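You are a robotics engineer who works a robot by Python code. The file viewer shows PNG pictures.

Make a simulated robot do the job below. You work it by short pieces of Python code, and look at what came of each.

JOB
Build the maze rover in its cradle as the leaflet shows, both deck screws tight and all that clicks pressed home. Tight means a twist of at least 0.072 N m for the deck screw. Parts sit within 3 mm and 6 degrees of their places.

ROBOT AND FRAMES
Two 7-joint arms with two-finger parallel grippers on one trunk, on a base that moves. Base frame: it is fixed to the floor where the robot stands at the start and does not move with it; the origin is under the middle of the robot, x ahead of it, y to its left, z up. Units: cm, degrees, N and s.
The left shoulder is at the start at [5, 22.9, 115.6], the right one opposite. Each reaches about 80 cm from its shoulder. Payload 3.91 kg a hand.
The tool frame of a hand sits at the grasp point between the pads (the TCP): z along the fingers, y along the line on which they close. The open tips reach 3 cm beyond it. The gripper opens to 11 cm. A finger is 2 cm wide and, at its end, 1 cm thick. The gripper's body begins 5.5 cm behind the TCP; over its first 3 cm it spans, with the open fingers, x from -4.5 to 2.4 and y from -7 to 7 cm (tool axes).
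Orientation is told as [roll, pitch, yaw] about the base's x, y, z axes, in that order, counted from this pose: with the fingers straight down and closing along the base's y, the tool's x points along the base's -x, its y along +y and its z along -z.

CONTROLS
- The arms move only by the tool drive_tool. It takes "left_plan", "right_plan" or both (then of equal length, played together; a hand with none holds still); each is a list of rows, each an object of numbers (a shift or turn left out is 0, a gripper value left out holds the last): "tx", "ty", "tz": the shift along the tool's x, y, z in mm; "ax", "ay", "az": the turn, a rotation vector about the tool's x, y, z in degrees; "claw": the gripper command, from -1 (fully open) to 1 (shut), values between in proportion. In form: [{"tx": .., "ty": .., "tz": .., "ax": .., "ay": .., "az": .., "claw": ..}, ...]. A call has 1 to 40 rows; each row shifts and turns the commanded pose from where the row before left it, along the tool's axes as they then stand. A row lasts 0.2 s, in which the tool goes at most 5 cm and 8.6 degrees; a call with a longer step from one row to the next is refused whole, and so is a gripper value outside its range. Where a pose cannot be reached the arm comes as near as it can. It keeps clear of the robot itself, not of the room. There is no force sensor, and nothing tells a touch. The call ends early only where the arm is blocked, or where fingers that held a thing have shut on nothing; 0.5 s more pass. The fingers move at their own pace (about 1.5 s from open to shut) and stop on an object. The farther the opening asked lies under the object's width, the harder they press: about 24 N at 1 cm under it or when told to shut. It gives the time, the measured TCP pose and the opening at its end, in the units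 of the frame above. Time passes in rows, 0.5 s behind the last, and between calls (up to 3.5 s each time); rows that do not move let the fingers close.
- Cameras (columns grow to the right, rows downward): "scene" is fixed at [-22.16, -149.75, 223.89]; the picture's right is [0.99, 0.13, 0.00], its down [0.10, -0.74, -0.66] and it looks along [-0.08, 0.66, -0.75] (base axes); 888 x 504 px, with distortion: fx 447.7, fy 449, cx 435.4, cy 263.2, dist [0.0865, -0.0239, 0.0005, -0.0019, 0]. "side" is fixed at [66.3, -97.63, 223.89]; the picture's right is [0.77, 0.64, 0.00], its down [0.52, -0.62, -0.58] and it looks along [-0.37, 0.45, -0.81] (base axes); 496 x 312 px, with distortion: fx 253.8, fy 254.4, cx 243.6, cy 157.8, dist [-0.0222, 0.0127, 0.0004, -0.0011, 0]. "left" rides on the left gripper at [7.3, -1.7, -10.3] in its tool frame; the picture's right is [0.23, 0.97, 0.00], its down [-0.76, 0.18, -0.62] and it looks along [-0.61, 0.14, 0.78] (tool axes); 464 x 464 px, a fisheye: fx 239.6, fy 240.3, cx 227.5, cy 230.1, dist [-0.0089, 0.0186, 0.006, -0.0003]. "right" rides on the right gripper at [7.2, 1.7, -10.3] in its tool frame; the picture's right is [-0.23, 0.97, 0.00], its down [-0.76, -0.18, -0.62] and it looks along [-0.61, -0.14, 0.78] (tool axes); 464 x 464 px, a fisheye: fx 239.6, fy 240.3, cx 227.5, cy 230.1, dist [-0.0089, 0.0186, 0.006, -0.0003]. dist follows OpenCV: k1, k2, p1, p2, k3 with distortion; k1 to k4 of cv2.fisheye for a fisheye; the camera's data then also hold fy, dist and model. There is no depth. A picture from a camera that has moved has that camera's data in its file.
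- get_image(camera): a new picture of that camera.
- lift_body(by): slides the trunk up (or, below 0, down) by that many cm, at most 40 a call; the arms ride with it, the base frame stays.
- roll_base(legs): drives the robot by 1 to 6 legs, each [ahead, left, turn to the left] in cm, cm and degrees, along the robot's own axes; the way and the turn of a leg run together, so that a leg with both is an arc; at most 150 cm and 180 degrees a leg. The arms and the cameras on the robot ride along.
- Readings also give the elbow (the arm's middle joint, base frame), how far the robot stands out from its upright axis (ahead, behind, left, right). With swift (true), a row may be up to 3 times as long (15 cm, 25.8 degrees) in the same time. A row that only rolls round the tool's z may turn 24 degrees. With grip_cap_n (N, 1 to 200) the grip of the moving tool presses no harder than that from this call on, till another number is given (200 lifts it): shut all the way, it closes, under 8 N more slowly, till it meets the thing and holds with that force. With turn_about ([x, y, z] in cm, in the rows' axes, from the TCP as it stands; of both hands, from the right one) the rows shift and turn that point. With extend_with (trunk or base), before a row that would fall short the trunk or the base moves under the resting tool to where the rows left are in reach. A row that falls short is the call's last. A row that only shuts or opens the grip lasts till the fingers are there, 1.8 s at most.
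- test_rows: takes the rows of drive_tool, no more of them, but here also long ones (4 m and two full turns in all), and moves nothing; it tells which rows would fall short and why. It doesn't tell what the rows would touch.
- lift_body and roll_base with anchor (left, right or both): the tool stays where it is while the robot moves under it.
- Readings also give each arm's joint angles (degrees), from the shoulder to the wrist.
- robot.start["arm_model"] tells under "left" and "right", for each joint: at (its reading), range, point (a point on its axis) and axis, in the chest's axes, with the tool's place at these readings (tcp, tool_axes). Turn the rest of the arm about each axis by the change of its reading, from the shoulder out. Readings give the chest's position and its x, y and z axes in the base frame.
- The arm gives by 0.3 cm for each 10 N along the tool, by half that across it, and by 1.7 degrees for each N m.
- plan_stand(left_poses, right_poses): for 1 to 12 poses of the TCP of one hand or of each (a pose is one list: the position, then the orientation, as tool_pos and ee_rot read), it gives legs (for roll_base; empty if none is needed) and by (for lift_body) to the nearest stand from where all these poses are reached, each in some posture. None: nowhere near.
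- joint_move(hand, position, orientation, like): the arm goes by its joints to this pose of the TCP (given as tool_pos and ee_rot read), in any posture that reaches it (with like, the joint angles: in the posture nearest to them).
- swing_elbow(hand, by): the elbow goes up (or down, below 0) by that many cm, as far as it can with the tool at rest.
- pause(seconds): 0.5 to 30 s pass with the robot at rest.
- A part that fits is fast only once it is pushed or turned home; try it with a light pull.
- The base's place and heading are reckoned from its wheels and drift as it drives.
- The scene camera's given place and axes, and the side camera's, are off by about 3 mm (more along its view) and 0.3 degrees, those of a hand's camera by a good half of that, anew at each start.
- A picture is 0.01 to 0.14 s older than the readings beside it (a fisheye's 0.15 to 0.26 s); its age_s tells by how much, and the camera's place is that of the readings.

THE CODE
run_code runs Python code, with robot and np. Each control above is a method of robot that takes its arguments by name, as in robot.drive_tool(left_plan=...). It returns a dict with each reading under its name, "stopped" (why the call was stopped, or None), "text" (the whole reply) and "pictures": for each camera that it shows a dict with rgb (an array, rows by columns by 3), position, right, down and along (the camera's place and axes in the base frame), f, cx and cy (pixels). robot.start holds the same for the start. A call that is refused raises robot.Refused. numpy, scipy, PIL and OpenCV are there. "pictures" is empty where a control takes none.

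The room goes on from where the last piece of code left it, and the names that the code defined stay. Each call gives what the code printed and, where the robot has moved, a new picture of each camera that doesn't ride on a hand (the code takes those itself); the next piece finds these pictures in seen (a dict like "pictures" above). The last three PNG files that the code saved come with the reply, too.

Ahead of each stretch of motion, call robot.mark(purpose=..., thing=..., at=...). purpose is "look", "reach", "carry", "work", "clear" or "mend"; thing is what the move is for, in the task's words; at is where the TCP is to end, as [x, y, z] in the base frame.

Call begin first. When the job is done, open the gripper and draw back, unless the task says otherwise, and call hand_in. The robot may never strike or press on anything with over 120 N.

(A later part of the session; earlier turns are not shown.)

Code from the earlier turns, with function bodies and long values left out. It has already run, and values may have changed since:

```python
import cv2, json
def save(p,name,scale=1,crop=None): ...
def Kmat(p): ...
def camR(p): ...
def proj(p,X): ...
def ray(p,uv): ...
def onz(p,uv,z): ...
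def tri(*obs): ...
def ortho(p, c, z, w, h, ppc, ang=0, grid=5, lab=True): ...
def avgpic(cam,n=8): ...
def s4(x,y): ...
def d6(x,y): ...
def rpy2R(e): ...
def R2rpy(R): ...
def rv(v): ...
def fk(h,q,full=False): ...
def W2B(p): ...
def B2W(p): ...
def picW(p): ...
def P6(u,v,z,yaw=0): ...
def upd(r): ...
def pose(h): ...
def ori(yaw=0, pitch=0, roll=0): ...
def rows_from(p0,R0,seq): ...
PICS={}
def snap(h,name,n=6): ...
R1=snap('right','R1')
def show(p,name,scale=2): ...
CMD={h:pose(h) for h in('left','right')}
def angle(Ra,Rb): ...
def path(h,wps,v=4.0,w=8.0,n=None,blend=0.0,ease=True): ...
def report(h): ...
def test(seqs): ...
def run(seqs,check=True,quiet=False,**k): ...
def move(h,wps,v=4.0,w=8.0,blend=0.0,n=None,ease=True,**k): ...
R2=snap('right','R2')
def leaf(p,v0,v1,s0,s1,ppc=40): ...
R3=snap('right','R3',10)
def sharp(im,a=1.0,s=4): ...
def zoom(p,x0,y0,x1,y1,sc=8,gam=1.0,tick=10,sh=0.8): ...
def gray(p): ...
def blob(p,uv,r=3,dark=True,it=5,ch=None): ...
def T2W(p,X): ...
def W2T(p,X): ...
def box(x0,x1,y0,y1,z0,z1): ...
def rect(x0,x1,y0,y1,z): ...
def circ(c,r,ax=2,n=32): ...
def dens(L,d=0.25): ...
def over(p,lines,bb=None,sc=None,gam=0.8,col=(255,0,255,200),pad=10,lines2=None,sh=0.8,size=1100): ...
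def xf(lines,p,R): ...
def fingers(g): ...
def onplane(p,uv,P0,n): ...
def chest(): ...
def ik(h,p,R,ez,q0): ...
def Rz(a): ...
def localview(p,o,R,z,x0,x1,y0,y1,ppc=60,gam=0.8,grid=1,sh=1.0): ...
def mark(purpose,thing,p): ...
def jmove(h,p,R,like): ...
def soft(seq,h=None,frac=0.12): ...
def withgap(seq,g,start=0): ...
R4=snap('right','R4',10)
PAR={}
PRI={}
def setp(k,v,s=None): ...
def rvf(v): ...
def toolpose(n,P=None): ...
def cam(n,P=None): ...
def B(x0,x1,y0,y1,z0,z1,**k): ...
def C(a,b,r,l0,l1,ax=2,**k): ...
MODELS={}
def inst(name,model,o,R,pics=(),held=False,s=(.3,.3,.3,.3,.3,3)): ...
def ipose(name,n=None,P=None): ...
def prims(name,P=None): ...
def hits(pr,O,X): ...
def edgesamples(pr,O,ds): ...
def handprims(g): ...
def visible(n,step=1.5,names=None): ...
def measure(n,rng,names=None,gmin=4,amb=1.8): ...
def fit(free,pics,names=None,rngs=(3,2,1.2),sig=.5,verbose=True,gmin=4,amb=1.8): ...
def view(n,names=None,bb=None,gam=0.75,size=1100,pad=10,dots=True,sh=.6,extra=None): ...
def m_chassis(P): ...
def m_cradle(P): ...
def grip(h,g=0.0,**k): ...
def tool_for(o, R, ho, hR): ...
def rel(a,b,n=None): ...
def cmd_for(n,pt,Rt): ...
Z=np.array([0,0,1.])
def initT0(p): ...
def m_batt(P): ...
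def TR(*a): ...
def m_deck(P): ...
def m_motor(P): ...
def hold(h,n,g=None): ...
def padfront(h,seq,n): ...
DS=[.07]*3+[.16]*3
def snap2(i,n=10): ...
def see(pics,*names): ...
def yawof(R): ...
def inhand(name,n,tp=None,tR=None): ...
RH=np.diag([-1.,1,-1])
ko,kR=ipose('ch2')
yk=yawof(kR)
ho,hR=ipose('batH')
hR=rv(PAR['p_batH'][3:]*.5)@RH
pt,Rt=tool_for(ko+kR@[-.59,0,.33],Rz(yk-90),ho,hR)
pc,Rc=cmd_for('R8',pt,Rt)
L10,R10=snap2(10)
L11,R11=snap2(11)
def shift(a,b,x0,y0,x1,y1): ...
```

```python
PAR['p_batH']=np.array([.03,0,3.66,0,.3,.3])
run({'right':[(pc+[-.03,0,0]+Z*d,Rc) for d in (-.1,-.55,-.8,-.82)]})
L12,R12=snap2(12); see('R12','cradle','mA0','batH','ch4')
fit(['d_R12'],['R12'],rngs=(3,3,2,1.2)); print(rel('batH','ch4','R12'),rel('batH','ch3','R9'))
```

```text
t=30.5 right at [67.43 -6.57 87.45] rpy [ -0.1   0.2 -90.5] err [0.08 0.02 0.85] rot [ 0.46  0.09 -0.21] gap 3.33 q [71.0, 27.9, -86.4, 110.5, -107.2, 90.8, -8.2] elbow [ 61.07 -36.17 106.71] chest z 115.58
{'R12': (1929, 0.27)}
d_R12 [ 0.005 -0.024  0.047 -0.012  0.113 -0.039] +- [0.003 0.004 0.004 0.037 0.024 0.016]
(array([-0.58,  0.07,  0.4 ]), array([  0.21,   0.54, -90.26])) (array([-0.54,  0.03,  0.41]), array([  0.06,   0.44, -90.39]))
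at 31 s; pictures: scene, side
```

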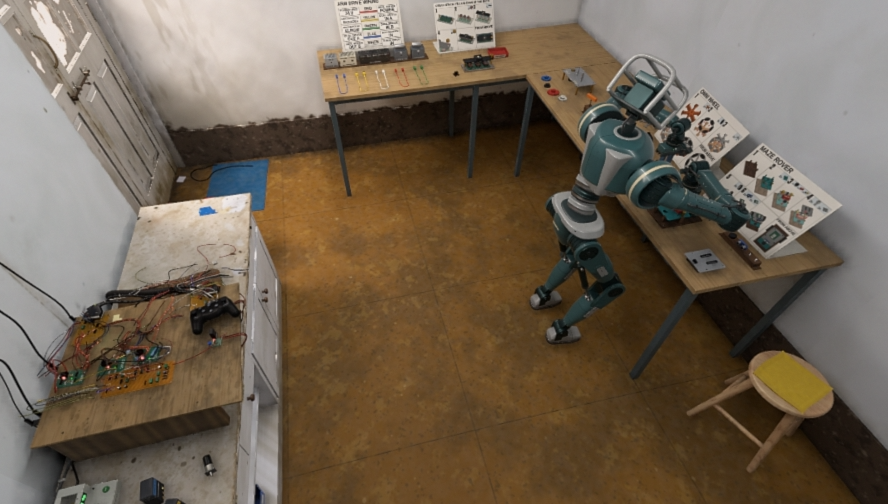

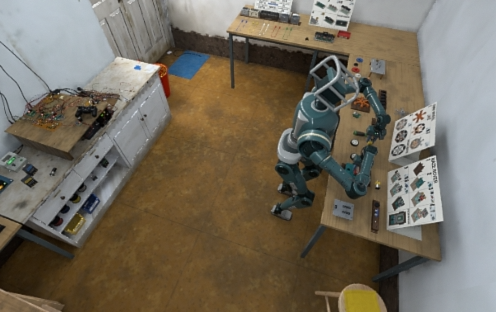

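```python
o,R=ipose('batH','R12'); inst('bat1','batt',o,Rz(yawof(R)),[],s=(.1,.1,.1,.2,.2,1))
o,R=ipose('mA0'); gA=o+R@[-2.66,0,0]; gA[2]=83.55; yA=yawof(R)-180
pcA,RcA=cmd_for('R8',gA,ori(yA)); print(pcA,R2rpy(RcA))
p0=pc+Z*.05
mark('clear','the battery',p0+Z*4)
run({'right':[(p0,Rc),(p0,Rc,4.2)]},quiet=True)
mark('reach','the near motor',gA)
s=soft(path('right',[(p0+Z*3.2,None),(p0+[2.5,0,5],None),(pcA+[-3,0,8.8],RcA),(pcA+Z*6.5,None),(pcA,None)],v=3,blend=.5))
run({'right':withgap(s,3.8,3)})
L13,R13=snap2(13); see('R13','cradle','mA0','bat1','ch4')
fit(['d_R13'],['R13'],rngs=(3,3,2,1.2)); print(inhand('mA0','R13'))
view('R13').save('a.png')
```

```text
[ 81.95 -11.61  83.51] [  0.19   0.1  -87.26]
t=33.9 right at [ 81.93 -11.55  83.55] rpy [ -0.2   0.  -87.4] err [-0.02  0.06  0.04] rot [-0.12  0.38 -0.14] gap 3.83 q [71.5, 23.4, -85.2, 75.7, -105.8, 83.3, -40.9] elbow [ 62.39 -33.91 106.43] chest z 115.62
{'R13': (1218, 0.29)}
d_R13 [ 0.032 -0.029  0.09   0.208  0.039  0.045] +- [0.003 0.005 0.007 0.039 0.039 0.028]
(array([2.58, 0.06, 2.59]), array([[ 1.  , -0.  ,  0.01],
       [-0.  , -1.  , -0.01],
       [ 0.01,  0.01, -1.  ]]))
at 34 s; pictures: scene, side, a.png
```

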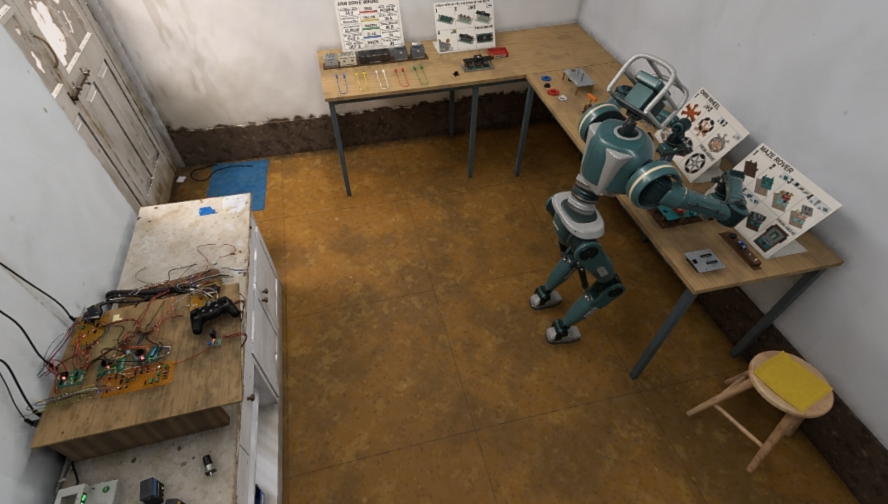

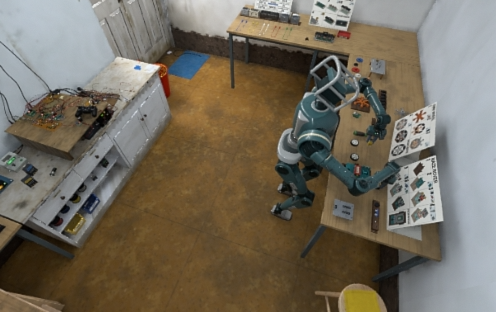

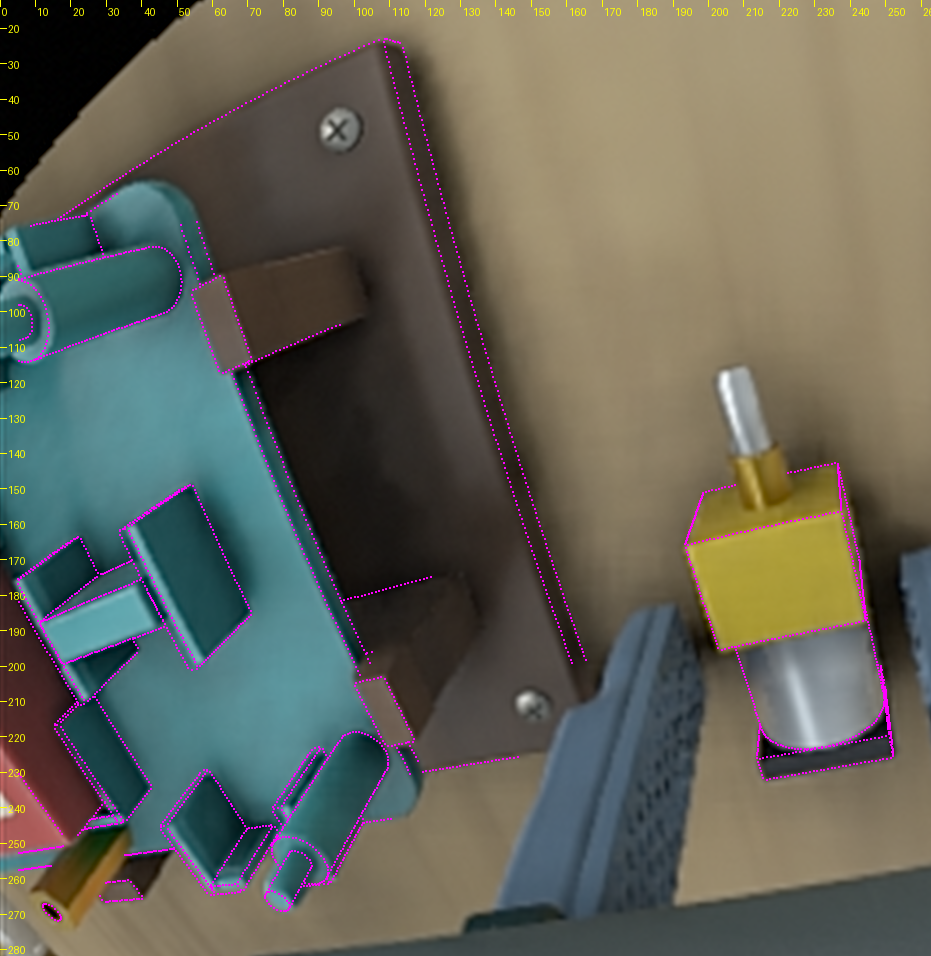

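```python
RM=np.diag([1.,-1,-1])
hA=inhand('mA0','R13'); hA[0][1]=0
ko,kR=ipose('ch4'); yk=yawof(kR)
seatA=(ko+kR@[4.61,5.03,.36+1.18],Rz(yk+90))
pt,Rt=tool_for(*seatA,hA[0],RM); pc,Rc=cmd_for('R10',pt,Rt); Rc=ori(yk-90+.2); print(pt,pc)
grip('right',0,quiet=True)
mark('carry','the motor',pt)
p0=CMD['right'][0]
run({'right':soft(path('right',[(p0+Z*6,None),(p0+[-2.5,2,8.6],None),(pc+[1.5,-1.2,4.6],Rc),(pc+Z*3.5,None),(pc+Z*2.0,None)],v=2.6,blend=.5))})
L14,R14=snap2(14); see('R14','cradle','bat1','ch4')
inst('mAH','motor',hA[0],RM,['R14'],held=True,s=(.1,.05,.04,.6,.6,.4))
fit(['d_R14','p_mAH','p_bat1','p_ch4'],['R14'],rngs=(3,3,2,1.2)); print(rel('mAH','ch4','R14'),rel('bat1','ch4'))
view('R14').save('a.png')
```

```text
[72.65 -4.24 87.56] [72.61 -4.22 87.72]
t=37.2 right at [72.75 -4.13 89.57] rpy [  0.    0.1 -90.4] err [ 0.14  0.09 -0.15] rot [ 0.1  -0.   -0.03] gap 2.3 q [74.7, 21.2, -84.1, 97.6, -104.0, 92.0, -14.8] elbow [ 62.76 -32.84 108.16] chest z 115.62
{'R14': (1014, 0.2)}
d_R14 [ 0.047 -0.056  0.119 -0.065  0.098  0.123] +- [0.016 0.019 0.016 0.114 0.086 0.063]
p_mAH [ 2.507 -0.044  2.5   -0.586 -0.473 -0.415] +- [0.011 0.008 0.021 0.337 0.192 0.144]
p_bat1 [67.442 -6.621 83.719 -0.057 -0.11   0.713] +- [0.041 0.032 0.063 0.19  0.193 0.293]
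p_ch4 [68.051 -6.576 83.456  0.109  0.099 -0.029] +- [0.01  0.017 0.018 0.144 0.115 0.077]
(array([4.68, 4.94, 3.74]), array([-0.86, -0.03, 90.62])) (array([-0.61, -0.05,  0.26]), array([  0.03,  -0.28, -89.62]))
at 37 s; pictures: scene, side, a.png
```

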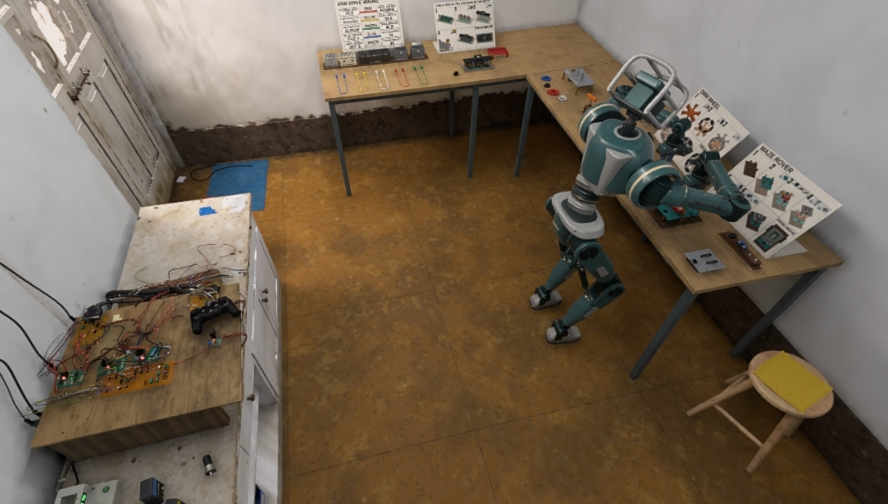

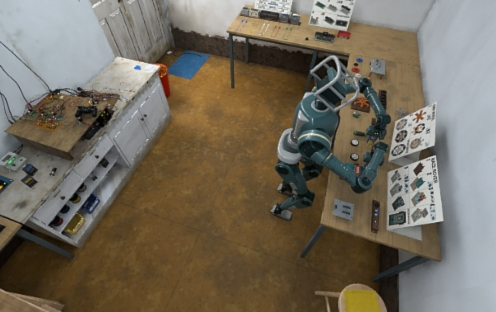

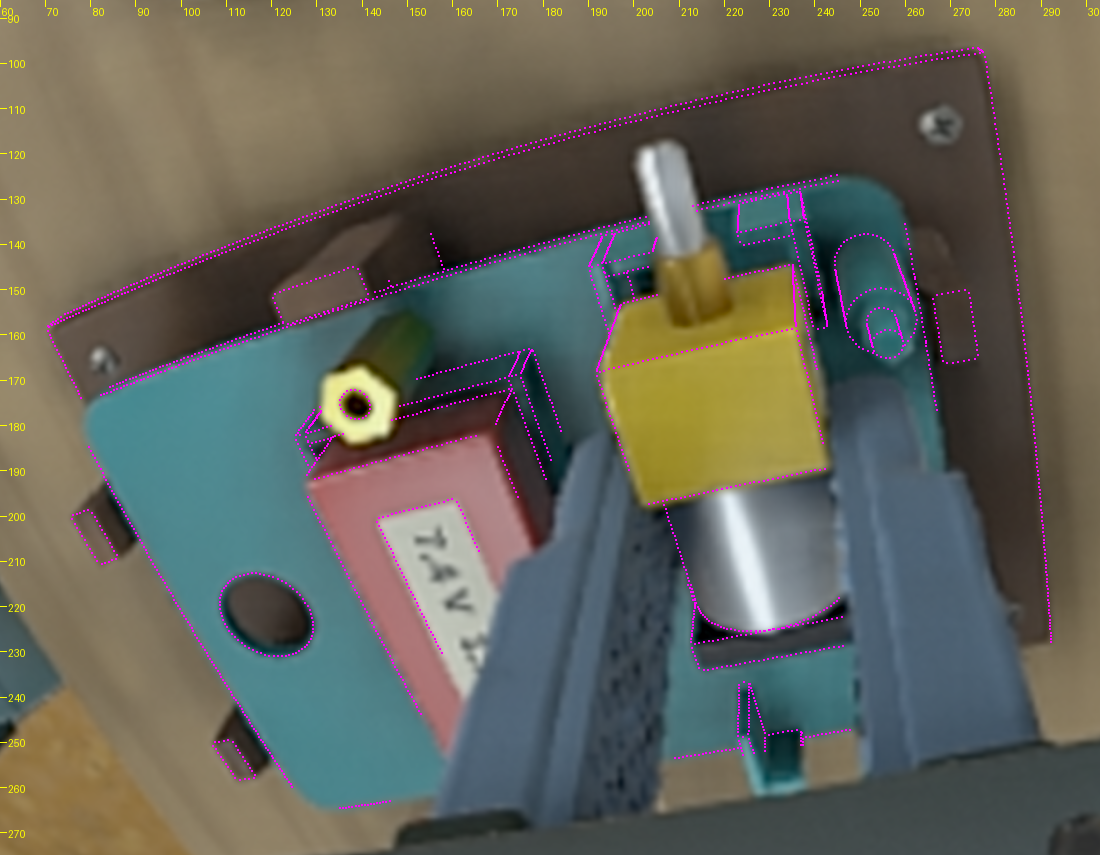

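```python
ko,kR=ipose('ch4'); yk=yawof(kR)
seatA=(ko+kR@[4.61,5.03,.36+1.18],Rz(yk+90))
ho,hR=ipose('mAH'); hR=rv(PAR['p_mAH'][3:]*.6)@RM
pt,Rt=tool_for(*seatA,ho,hR); pc,Rc=cmd_for('R14',pt,Rt); print(pc-CMD['right'][0],R2rpy(Rc))
mark('work','the motor',pt)
run({'right':[(pc+Z*d,Rc) for d in (1.95,1.6,1.25,.95)]})
e=pose('right')[0]-CMD['right'][0]
if e[2]<.25:
    run({'right':[(pc+Z*d,Rc) for d in (.55,.2,-.2,-.55,-.65,-.65)]})
L15,R15=snap2(15); see('R15','cradle','bat1','ch4','mAH')
fit(['d_R15','p_ch4'],['R15'],names=['cradle','ch4'],rngs=(3,3,2,1.2)); print(rel('mAH','ch4','R15'),shift('R14','R15',195,160,240,225))
view('R15').save('a.png')
```

```text
[-0.08  0.08 -2.21] [ -0.24   0.24 -90.83]
t=38.4 right at [72.67 -4.18 88.28] rpy [ -0.1   0.  -90.9] err [ 0.14 -0.05 -0.18] rot [-0.24 -0.14 -0.07] gap 2.3 q [73.5, 21.1, -85.0, 97.2, -105.3, 90.8, -14.4] elbow [ 62.9  -32.64 107.46] chest z 115.61
t=39.7 right at [72.62 -4.3  87.37] rpy [ -0.2   0.1 -90.9] err [ 0.09 -0.16  0.51] rot [-0.14 -0.04 -0.07] gap 2.3 q [72.7, 21.2, -85.5, 96.6, -106.0, 89.9, -15.0] elbow [ 62.61 -32.66 106.98] chest z 115.58
{'R15': (678, 0.2)}
d_R15 [-0.027  0.07   0.066  0.008  0.09   0.04 ] +- [0.012 0.015 0.016 0.12  0.08  0.065]
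p_ch4 [68.016 -6.605 83.458 -0.18   0.081 -0.124] +- [0.01  0.015 0.02  0.181 0.12  0.083]
(array([4.54, 4.93, 1.53]), array([-0.41, -0.18, 90.18])) (array([0.07, 0.09]), 0.99)
at 40 s; pictures: scene, side, a.png
```

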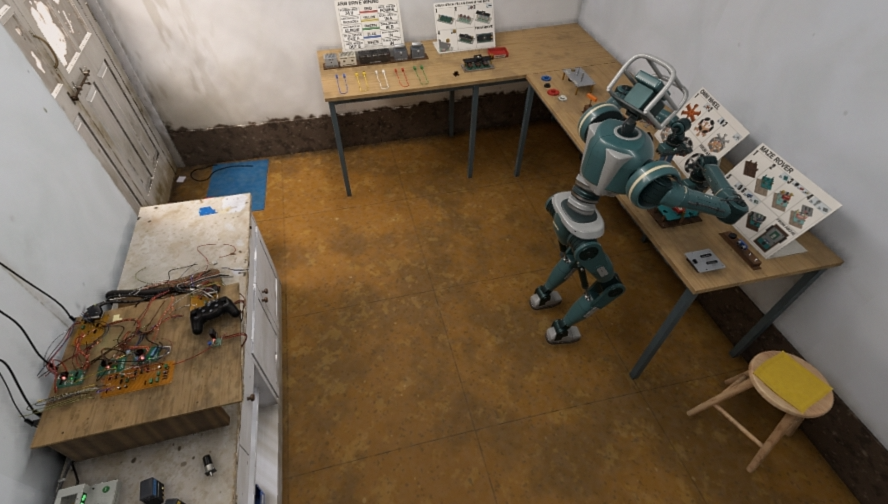

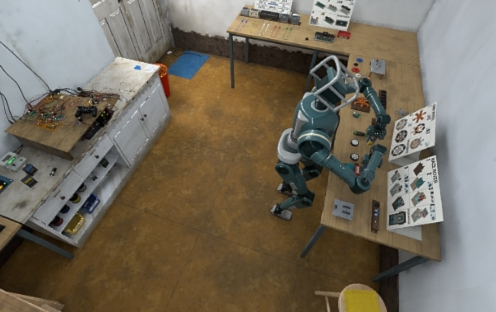

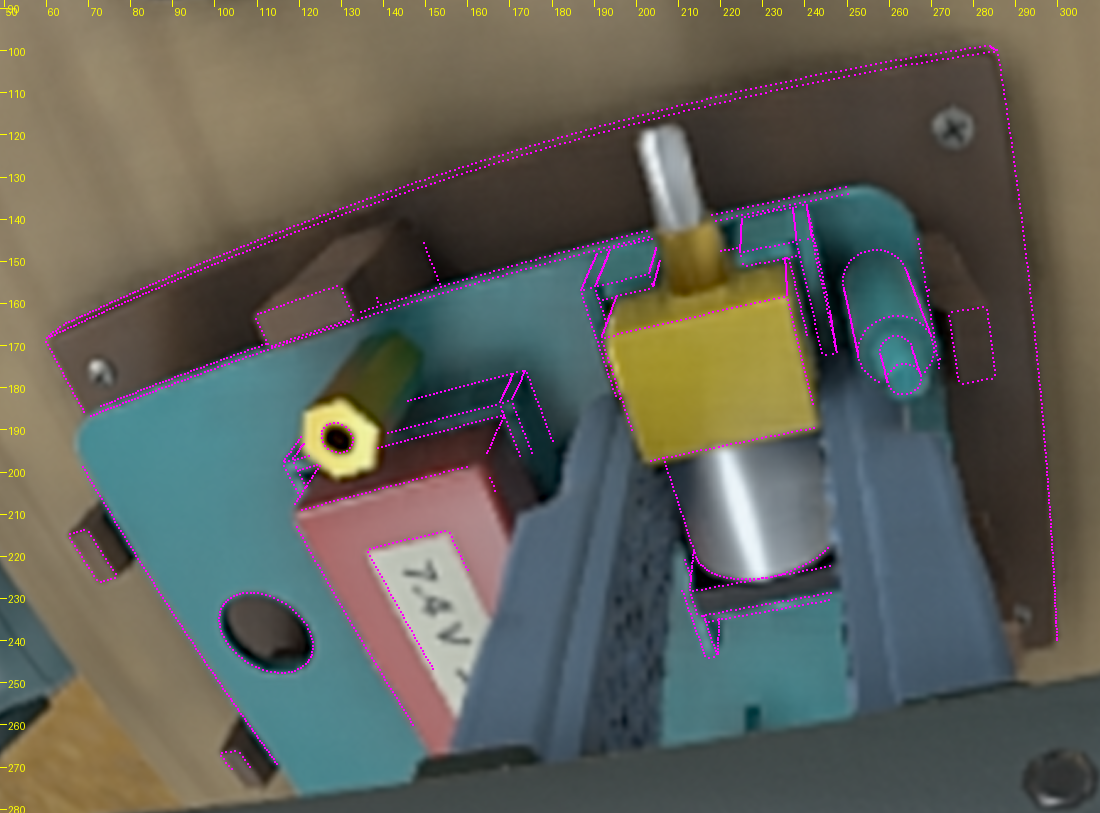

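```python
pc=pc+[-.03,-.08,0]
run({'right':[(pc+Z*d,Rc) for d in (0,.35,.4,.4)]})
L16,R16=snap2(16); see('R16','cradle','mAH')
inst('ch5','chassis',*ipose('ch4'),['R16'],s=(.1,.1,.3,1,1,.5))
fit(['d_R16','p_ch5'],['R16'],names=['cradle','ch5'],rngs=(3,3,2,1.2)); print(rel('mAH','ch5','R16'),shift('R14','R16',195,160,240,225))
print('screw',shift('R15','R16',268,111,283,126),'so',shift('R15','R16',118,182,140,203),'wall',shift('R15','R16',222,136,250,158))
view('R16').save('a.png')
```

```text
t=40.6 right at [72.59 -4.18 87.91] rpy [ -0.5   0.3 -90.9] err [0.09 0.04 0.  ] rot [ 0.06  0.26 -0.07] gap 2.3 q [73.1, 21.3, -85.1, 97.0, -105.3, 90.5, -14.7] elbow [ 62.63 -32.9  107.06] chest z 115.67
{'R16': (663, 0.19)}
d_R16 [-0.044 -0.084 -0.051 -0.084 -0.046  0.076] +- [0.012 0.014 0.015 0.103 0.076 0.058]
p_ch5 [67.943 -6.662 83.481  0.135 -0.118  0.139] +- [0.01  0.014 0.019 0.173 0.12  0.077]
(array([4.54, 4.92, 1.89]), array([-0.24,  0.1 , 90.06])) (array([0.04, 0.08]), 0.995)
Traceback (most recent call last):
  File "code39", line 7, in <module>
    print('screw',shift('R15','R16',268,111,283,126),'so',shift('R15','R16',118,182,140,203),'wall',shift('R15','R16',222,136,250,158))
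                                                          ~~~~~^^^^^^^^^^^^^^^^^^^^^^^^^^^^^
  File "code34", line 6, in shift
    cc,W=cv2.findTransformECC(A,Bm,W,cv2.MOTION_TRANSLATION,(3,100,1e-6),None,1); return np.round(W[:,2]-[x0,y0],2),round(cc,3)
         ~~~~~~~~~~~~~~~~~~~~^^^^^^^^^^^^^^^^^^^^^^^^^^^^^^^^^^^^^^^^^^^^^^^^^^^
cv2.error: OpenCV(4.12.0) /io/opencv/modules/video/src/ecc.cpp:589: error: (-7:Iterations do not converge) The algorithm stopped before its convergence. The correlation is going to be minimized. Images may be uncorrelated or non-overlapped in function 'findTransformECC'
at 41 s; pictures: scene, side
```

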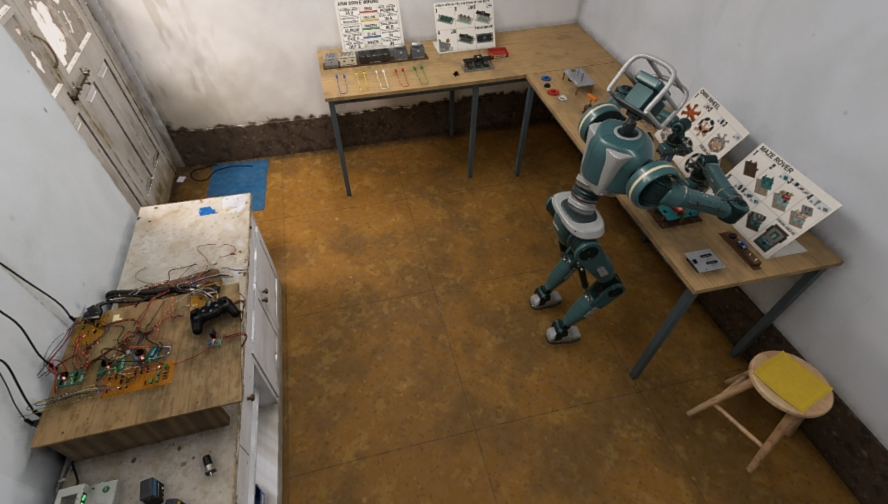

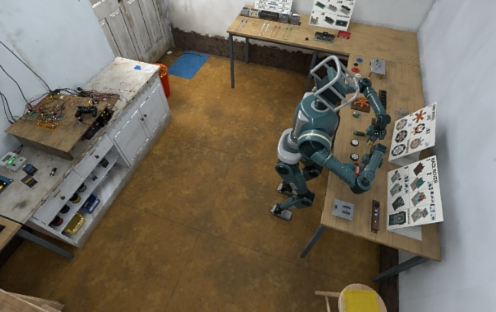

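```python
pc=pc+[.05,.06,0]
run({'right':[(pc+Z*d,Rc) for d in (0,-.5,-.95,-1.1,-1.1)]})
L17,R17=snap2(17); see('R17','cradle','mAH','ch4')
fit(['d_R17','p_ch4'],['R17'],names=['cradle','ch4'],rngs=(3,3,2,1.2)); print(rel('mAH','ch4','R17'),shift('R14','R17',195,160,240,225))
run({'right':[(pc+Z*d,Rc) for d in (-.3,.25,.3,.3)]})
L18,R18=snap2(18); see('R18','cradle','mAH','ch5')
fit(['d_R18','p_ch5'],['R18'],names=['cradle','ch5'],rngs=(3,3,2,1.2)); print(rel('mAH','ch5','R18'),shift('R14','R18',195,160,240,225))
view('R17',dots=False,bb=(160,100,300,250)).save('a.png'); view('R18',dots=False,bb=(160,100,300,250)).save('b.png')
```

```text
t=41.7 right at [72.64 -4.29 87.43] rpy [  0.    0.3 -90.8] err [ 0.09 -0.13  1.02] rot [ 0.06 -0.24  0.03] gap 2.3 q [72.6, 21.2, -85.5, 96.6, -106.1, 89.7, -15.0] elbow [ 62.53 -32.61 106.77] chest z 115.68
{'R17': (683, 0.21)}
d_R17 [-0.02   0.065  0.007 -0.042  0.096  0.037] +- [0.012 0.015 0.015 0.12  0.079 0.065]
p_ch4 [67.955 -6.659 83.432 -0.072  0.167 -0.046] +- [0.01  0.015 0.019 0.171 0.107 0.082]
(array([4.61, 5.  , 1.54]), array([-0.63, -0.4 , 90.16])) (array([0.03, 0.21]), 0.986)
t=42.6 right at [72.55 -4.09 87.74] rpy [ -0.5   0.2 -90.9] err [-0.    0.07 -0.07] rot [-0.04  0.26 -0.07] gap 2.3 q [73.0, 21.1, -85.3, 96.9, -105.4, 90.3, -14.7] elbow [ 62.78 -32.62 107.15] chest z 115.65
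{'R18': (719, 0.21)}
d_R18 [-0.008 -0.021 -0.024 -0.009 -0.047  0.15 ] +- [0.012 0.013 0.015 0.109 0.08  0.065]
p_ch5 [67.941 -6.605 83.453  0.086 -0.032  0.178] +- [0.01  0.013 0.017 0.158 0.104 0.083]
(array([4.55, 5.01, 1.8 ]), array([-0.24,  0.01, 90.07])) (array([0.02, 0.17]), 0.995)
at 43 s; pictures: scene, side, a.png, b.png
```

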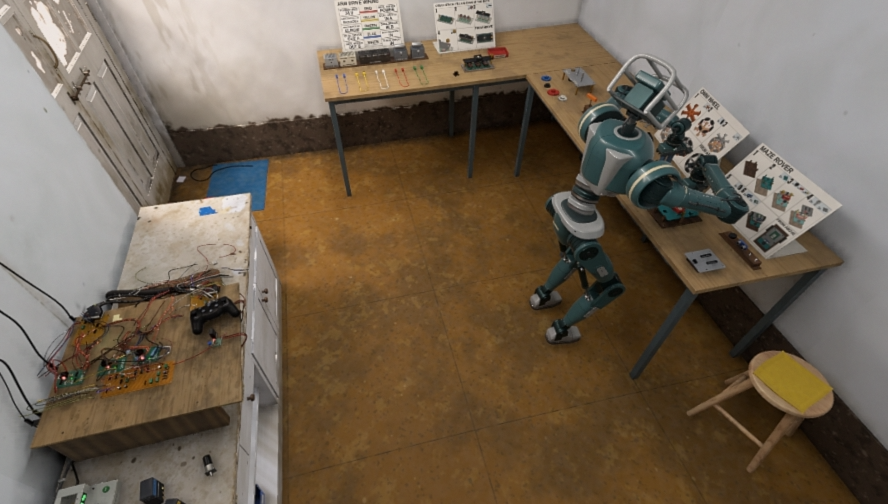

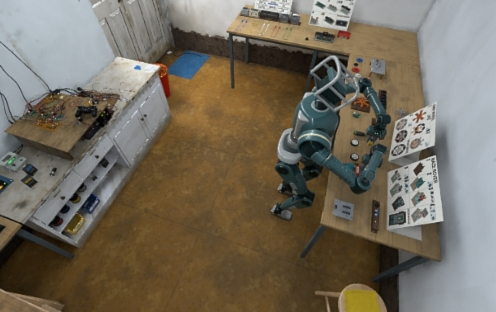

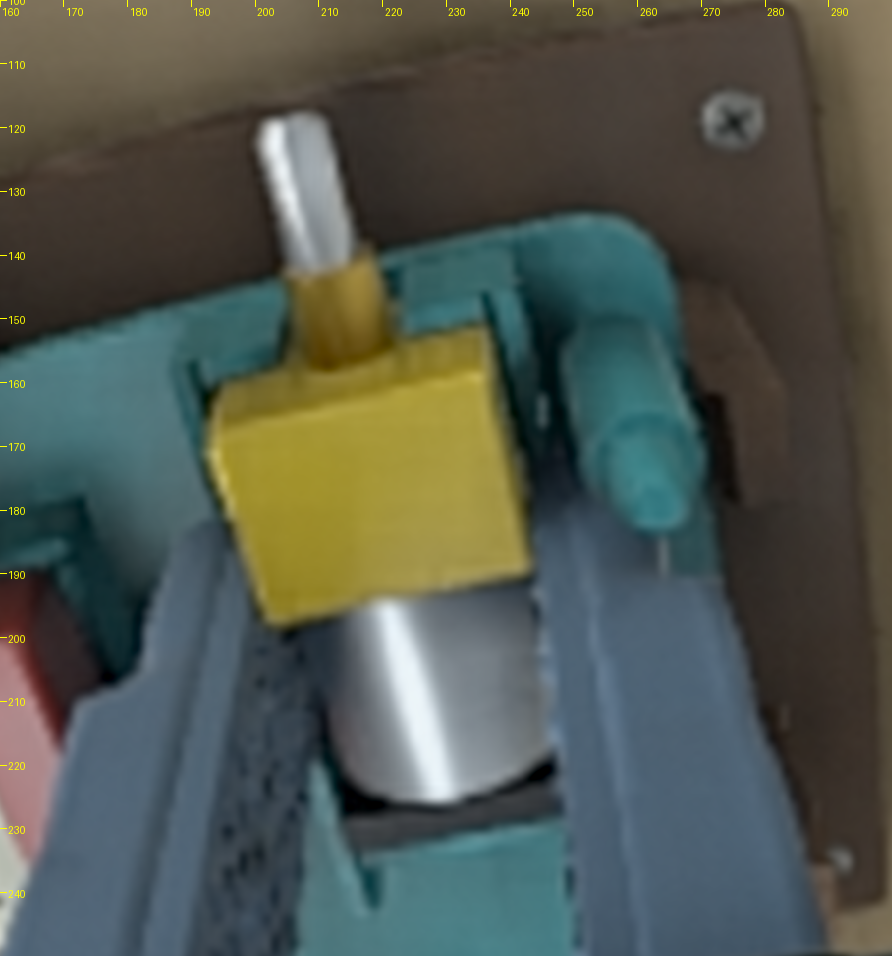

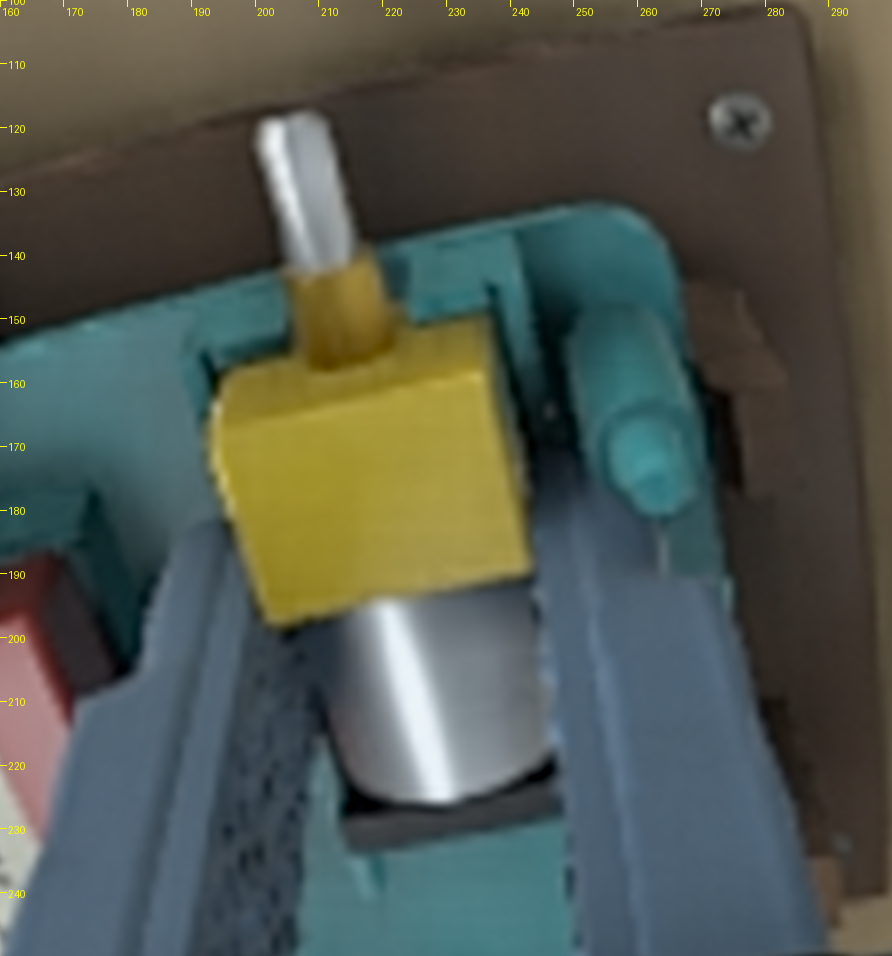

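```python
zoom(R1,60,145,175,212,10,0.7).save('a.png'); zoom(R4,165,210,290,275,10,0.7).save('b.png'); zoom(R3,0,0,150,90,8,0.7).save('c.png')
```

```text
at 43 s; pictures: a.png, b.png, c.png
```

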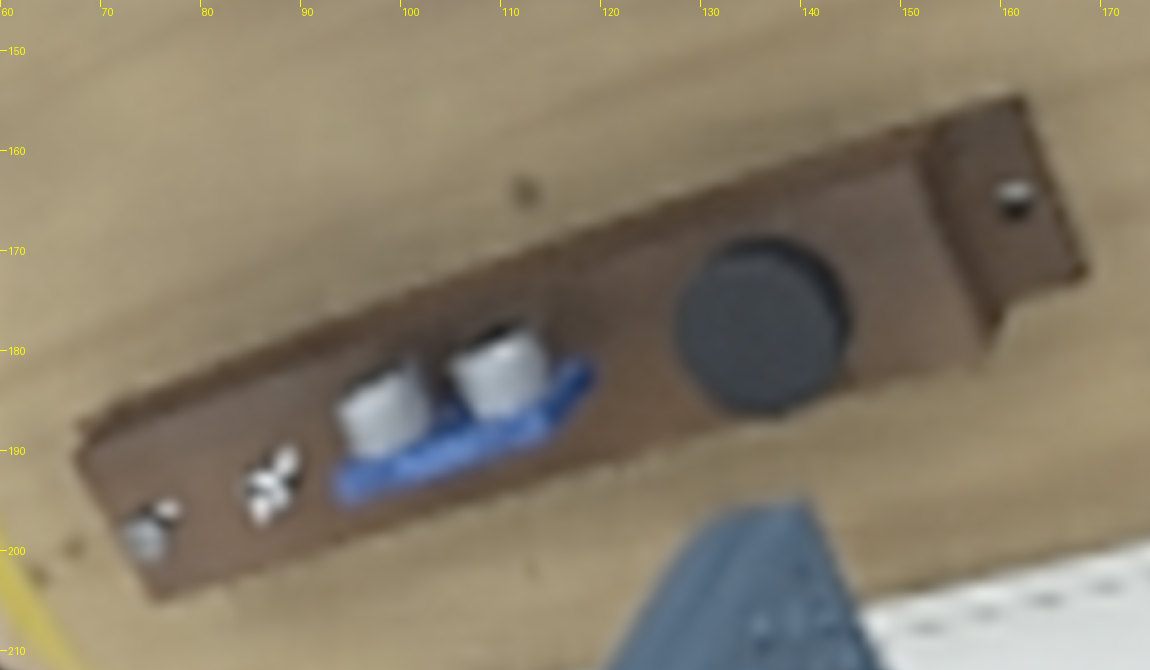

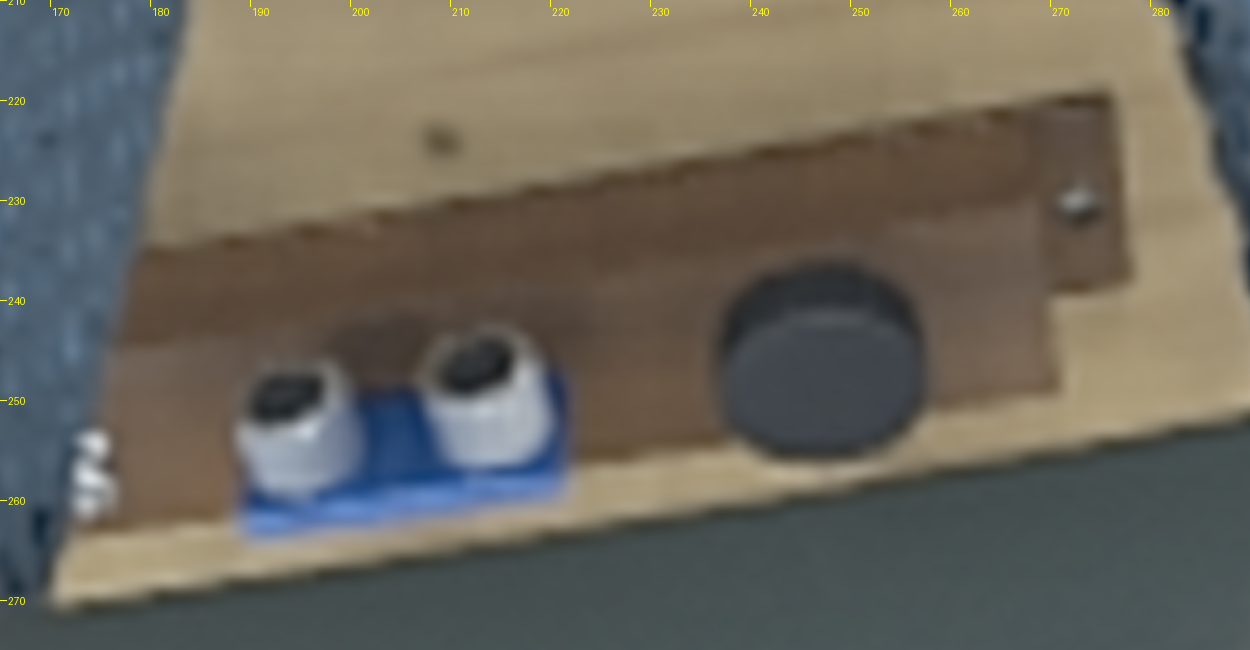

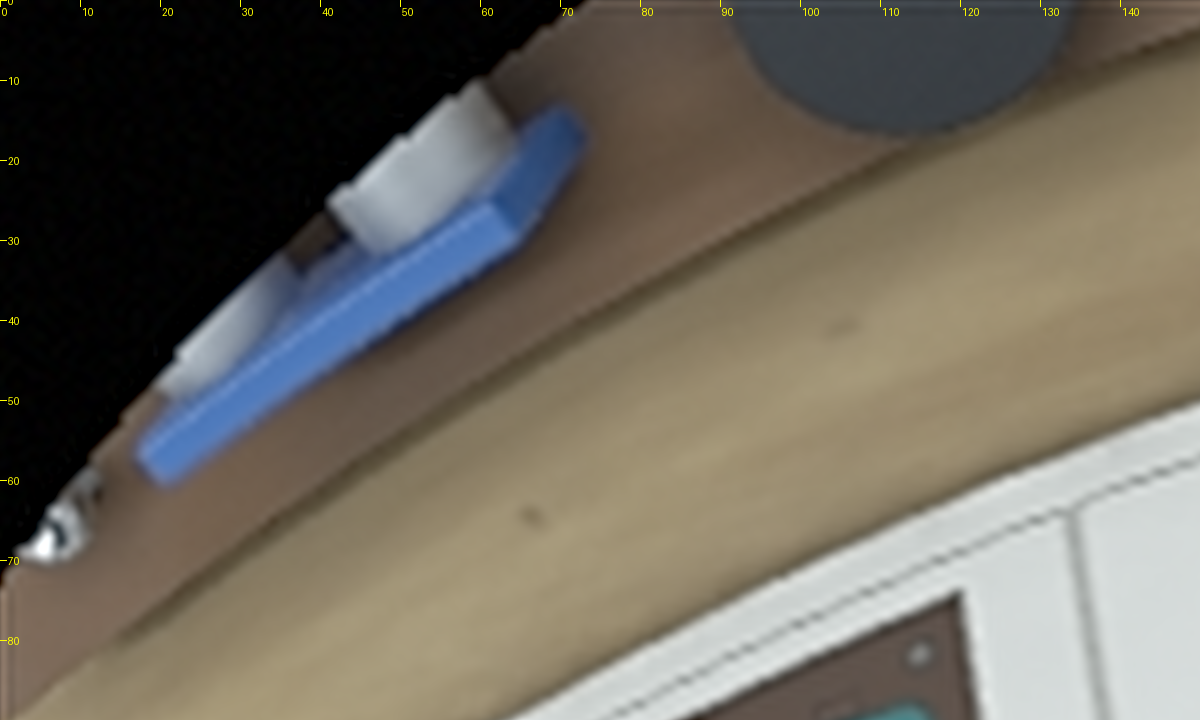

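```python
for n in('R2','R3'): toolpose(n); PRI['d_'+n]=(np.zeros(6),np.array(DS))
c=TR(('R1',(135.5,178.3)),('R4',(247.3,248.5)))
r1=TR(('R1',(158.3,181)),('R4',(271,249)))
r2=TR(('R1',(151.3,161)),('R4',(268.5,230.3)))
s1=TR(('R1',(115,188.8)),('R4',(221.5,259.5)),('R3',(64.5,30.3)))
s2=TR(('R1',(94.3,195.3)),('R4',(189.3,264.2)),('R3',(20.7,60.8)))
sc1=TR(('R1',(86.5,194.3)),('R4',(174.3,259.3)),('R3',(6,67.3)))
print(onz(cam('R1'),(74.5,198.8),sc1[2]), onz(cam('R1'),[(67.3,191.3),(75.5,205)],r1[2]))
sharp(leaf(R2,-21.5,-39,21.5,25,85),1.0,6).save('a.png')
sharp(leaf(R2,-29,-39.5,12.5,22,100),1.0,7).save('b.png')
sharp(leaf(R3,-9,-20,4,12,110),1.0,8).save('c.png')
```

```text
[ 81.29 -26.59  83.25] [[-0.1, 0.2], [0.1, -0.2]]
[ 83.21 -23.4   82.23] [[0.1, -0.2], [-0.2, 0.3]]
[ 79.64 -23.31  82.16] [[-0.2, 0.3], [0.2, -0.3]]
[ 81.48 -30.26  84.43] [[0.1, -0.1], [0.0, 0.0], [-0.1, 0.3]]
[ 81.45 -34.88  84.39] [[0.0, 0.0], [0.2, -0.2], [-0.3, 0.5]]
[ 81.28 -37.38  83.2 ] [[0.2, 0.3], [-0.2, 0.2], [-0.4, -0.9]]
[ 81.23 -40.62  83.2 ] [[ 79.61 -42.23  82.23]
 [ 82.87 -42.2   82.23]]
at 43 s; pictures: a.png, b.png, c.png
```

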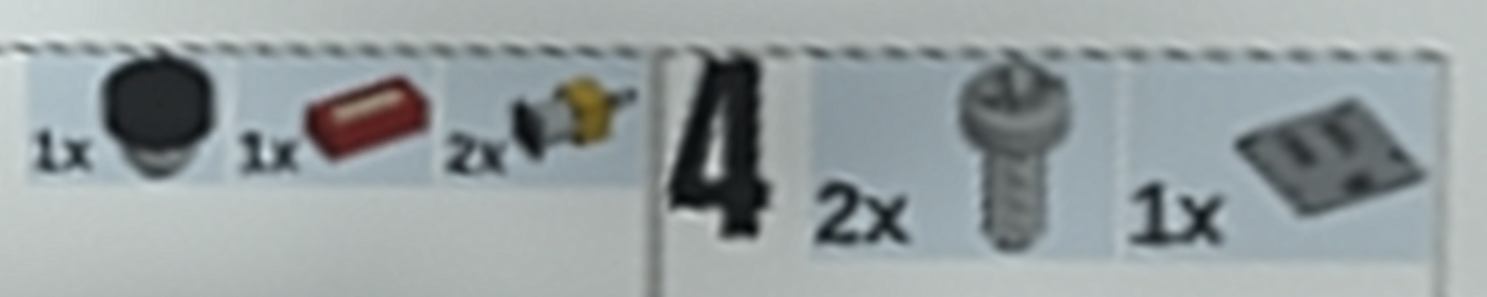

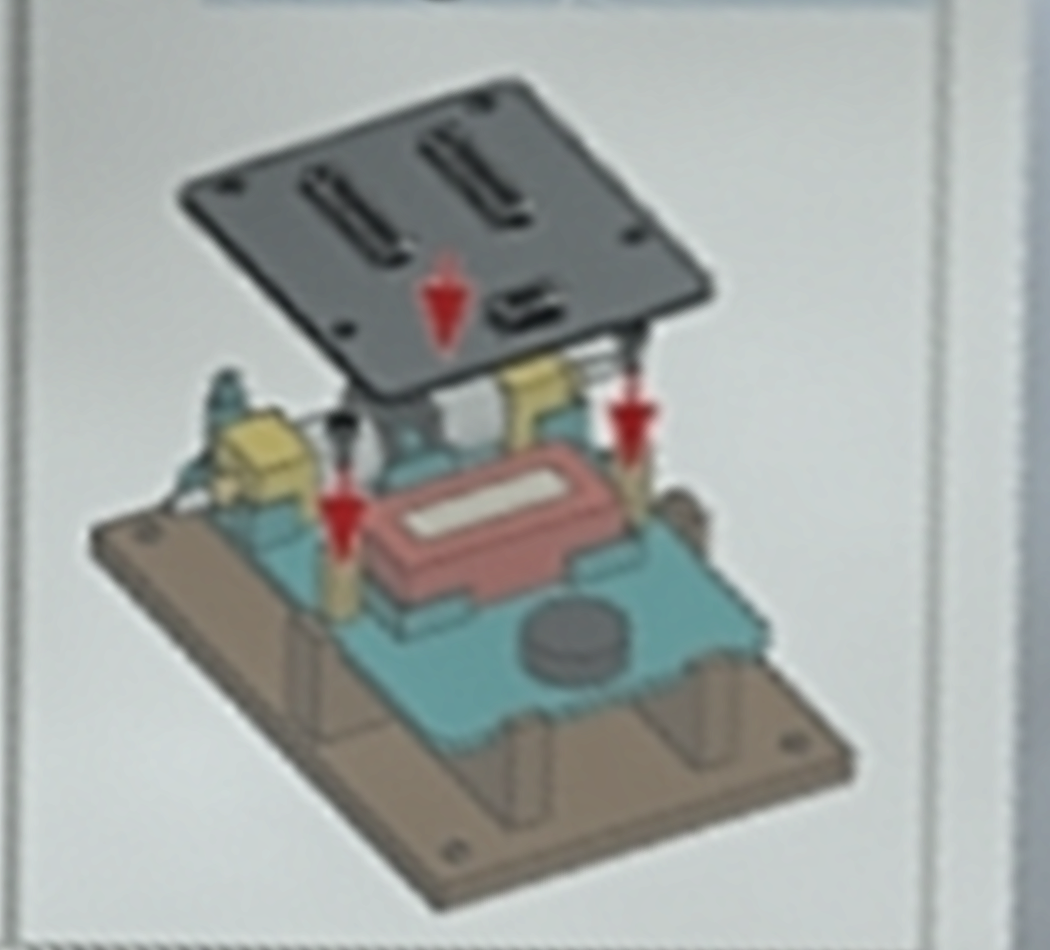

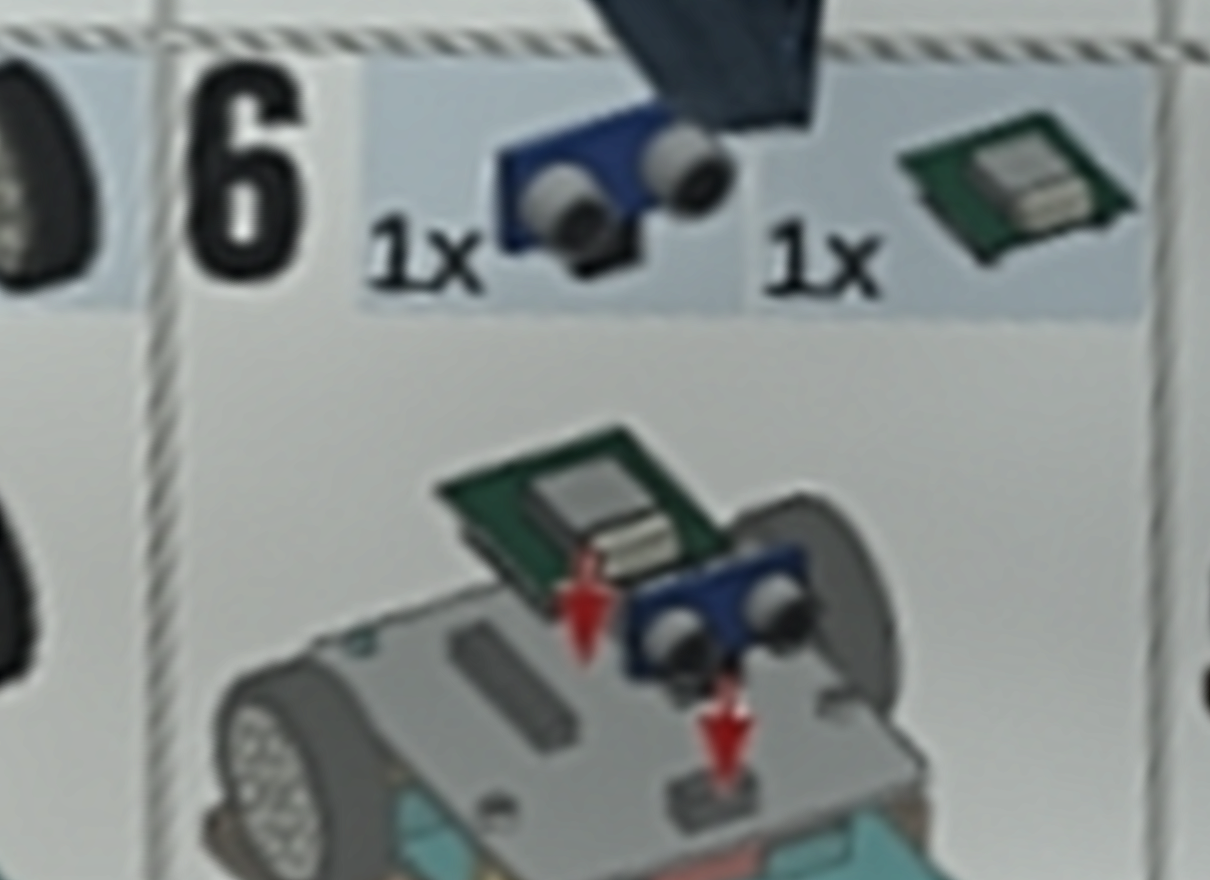

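```python
def m_caster(P):
    r,h=P['caster']; return [C(0,0,r,0,h),C(0,0,.93,-2.0,0,noedge=1)]
MODELS['caster']=m_caster; setp('caster',[1.45,1.0],.1)
def m_rack(P):
    a,b,h=P['rack']; return [B(-a,a,-b,b,-h,0,keep=lambda N:(N[:,2]>.99)|((N[:,2]<-.99)&(np.abs(N[:,1])<.99)))]
MODELS['rack']=m_rack; setp('rack',[1.75,9.45,2.3],.1)
inst('rack','rack',[81.33,-32.78,82.2],Rz(-.6),['R1','R3','R4'],s=(.2,.2,.2,.02,.02,.3))
inst('cas0','caster',[81.33,-26.59,82.22],np.eye(3),['R1','R3','R4'],s=(.2,.2,.1,.1,.1,.01))
fit(['rack','caster','p_rack','p_cas0','d_R3'],['R1','R3','R4'],names=['rack','cas0'])
gC=ipose('cas0')[0]+Z*3.17
p0=pc-Z*.12
mark('clear','the motor',p0+Z*5)
run({'right':[(pc,Rc),(p0,Rc),(p0,Rc,3.2)]},quiet=True)
ko,kR=ipose('ch5'); yk=yawof(kR)
seatB=(ko+kR@[4.61,-5.02,1.54],Rz(yk-90))
ptB,RtB=tool_for(*seatB,ipose('mBH')[0],RM); pcB,RcB=cmd_for('L5',ptB,RtB); RcB=ori(yk+90); print(ptB,pcB)
sr=withgap(soft(path('right',[(p0+Z*3.5,None),(p0+[1,-3,5],None),(gC+[-1,3,5],ori(-90.6)),(gC+Z*2.5,None)],v=3.5,blend=.5)),4.2,3)
sl=hold('left',4)+soft(path('left',[(pcB+[0,2,4.8],RcB),(pcB+Z*3.5,None),(pcB+Z*2.0,None)],v=3.5,blend=.5))
print(len(sr),len(sl))
mark('carry','the second motor',ptB)
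run({'left':sl,'right':sr})
L19,R19=snap2(19); see('L19','cradle','mBH'); see('R19','rack','cas0','cradle')
inst('ch6','chassis',*ipose('ch5'),['L19','R19'],s=(.1,.1,.05,.2,.2,.5))
inst('mA1','motor',ko+kR@[4.6,5.0,1.54],Rz(yk+90),['L19','R19'],s=(.1,.1,.1,1,1,1)); see('L19 R19','bat1')
fit(['d_L19','p_ch6','p_mBH'],['L19','L8'],names=['cradle','ch6','mBH'],rngs=(3,3,2,1.2)); print(rel('mBH','ch6','L19'))
fit(['rack','caster','p_rack','p_cas0','d_R3','d_R19'],['R1','R3','R4','R19'],names=['rack','cas0'],rngs=(3,3,2,1.2))
view('L19').save('a.png'); view('R19',['rack','cas0'],pad=30).save('b.png')
```

```text
{'R1': (248, 0.1), 'R3': (116, 0.07), 'R4': (153, 0.13)}
rack [1.797 9.494 2.259] +- [0.009 0.027 0.031]
caster [1.471 0.965] +- [0.013 0.04 ]
p_rack [ 81.326 -32.817  82.216  -0.001  -0.      0.034] +- [0.016 0.031 0.036 0.02  0.02  0.069]
p_cas0 [ 81.432 -26.634  82.258  -0.003  -0.005  -0.   ] +- [0.028 0.019 0.049 0.1   0.1   0.01 ]
d_R3 [-0.011  0.    -0.004 -0.024 -0.003  0.069] +- [0.039 0.045 0.064 0.139 0.143 0.095]
[72.52 -9.01 87.39] [72.43 -8.96 87.31]
11 15
t=47.0 left at [72.41 -9.01 89.19] rpy [-0.1  0.2 89.3] err [-0.02 -0.05 -0.12] rot [-0.2  -0.1  -0.28] gap 2.32 q [81.4, -0.3, -93.0, 79.1, -97.8, 85.2, -10.1] elbow [ 65.45  20.3  110.78] chest z 115.67
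t=47.0 right at [ 81.4  -26.6   87.87] rpy [  0.1  -0.2 -90.8] err [-0.04  0.03 -0.06] rot [-0.2 -0.1 -0.2] gap 4.21 q [73.6, 44.8, -81.2, 84.6, -101.5, 86.2, -50.5] elbow [ 56.45 -43.5  109.18] chest z 115.67
{'L19': (919, 0.2), 'L8': (225, 0.27)}
d_L19 [-0.037  0.184 -0.108  0.033  0.057  0.031] +- [0.013 0.015 0.013 0.093 0.071 0.053]
p_ch6 [67.945 -6.634 83.45   0.015 -0.016  0.013] +- [0.009 0.013 0.016 0.114 0.098 0.072]
p_mBH [ 2.682 -0.007  2.329  0.68  -0.341  0.357] +- [0.01  0.005 0.019 0.2   0.158 0.104]
(array([ 4.46, -4.97,  3.56]), array([  0.72,  -0.4 , -90.6 ]))
{'R1': (249, 0.09), 'R3': (115, 0.06), 'R4': (153, 0.14), 'R19': (296, 0.15)}
rack [1.793 9.497 2.262] +- [0.006 0.025 0.029]
caster [1.475 1.012] +- [0.007 0.03 ]
p_rack [ 81.33  -32.824  82.205  -0.001   0.      0.034] +- [0.014 0.029 0.032 0.02  0.02  0.063]
p_cas0 [ 81.406 -26.631  82.27    0.009  -0.009   0.   ] +- [0.017 0.016 0.034 0.099 0.1   0.01 ]
d_R3 [-0.015 -0.015  0.002 -0.042  0.007  0.064] +- [0.039 0.043 0.064 0.138 0.142 0.091]
d_R19 [-0.004 -0.003 -0.003 -0.037  0.004 -0.011] +- [0.023 0.024 0.049 0.15  0.155 0.082]
at 47 s; pictures: scene, side, a.png, b.png
```

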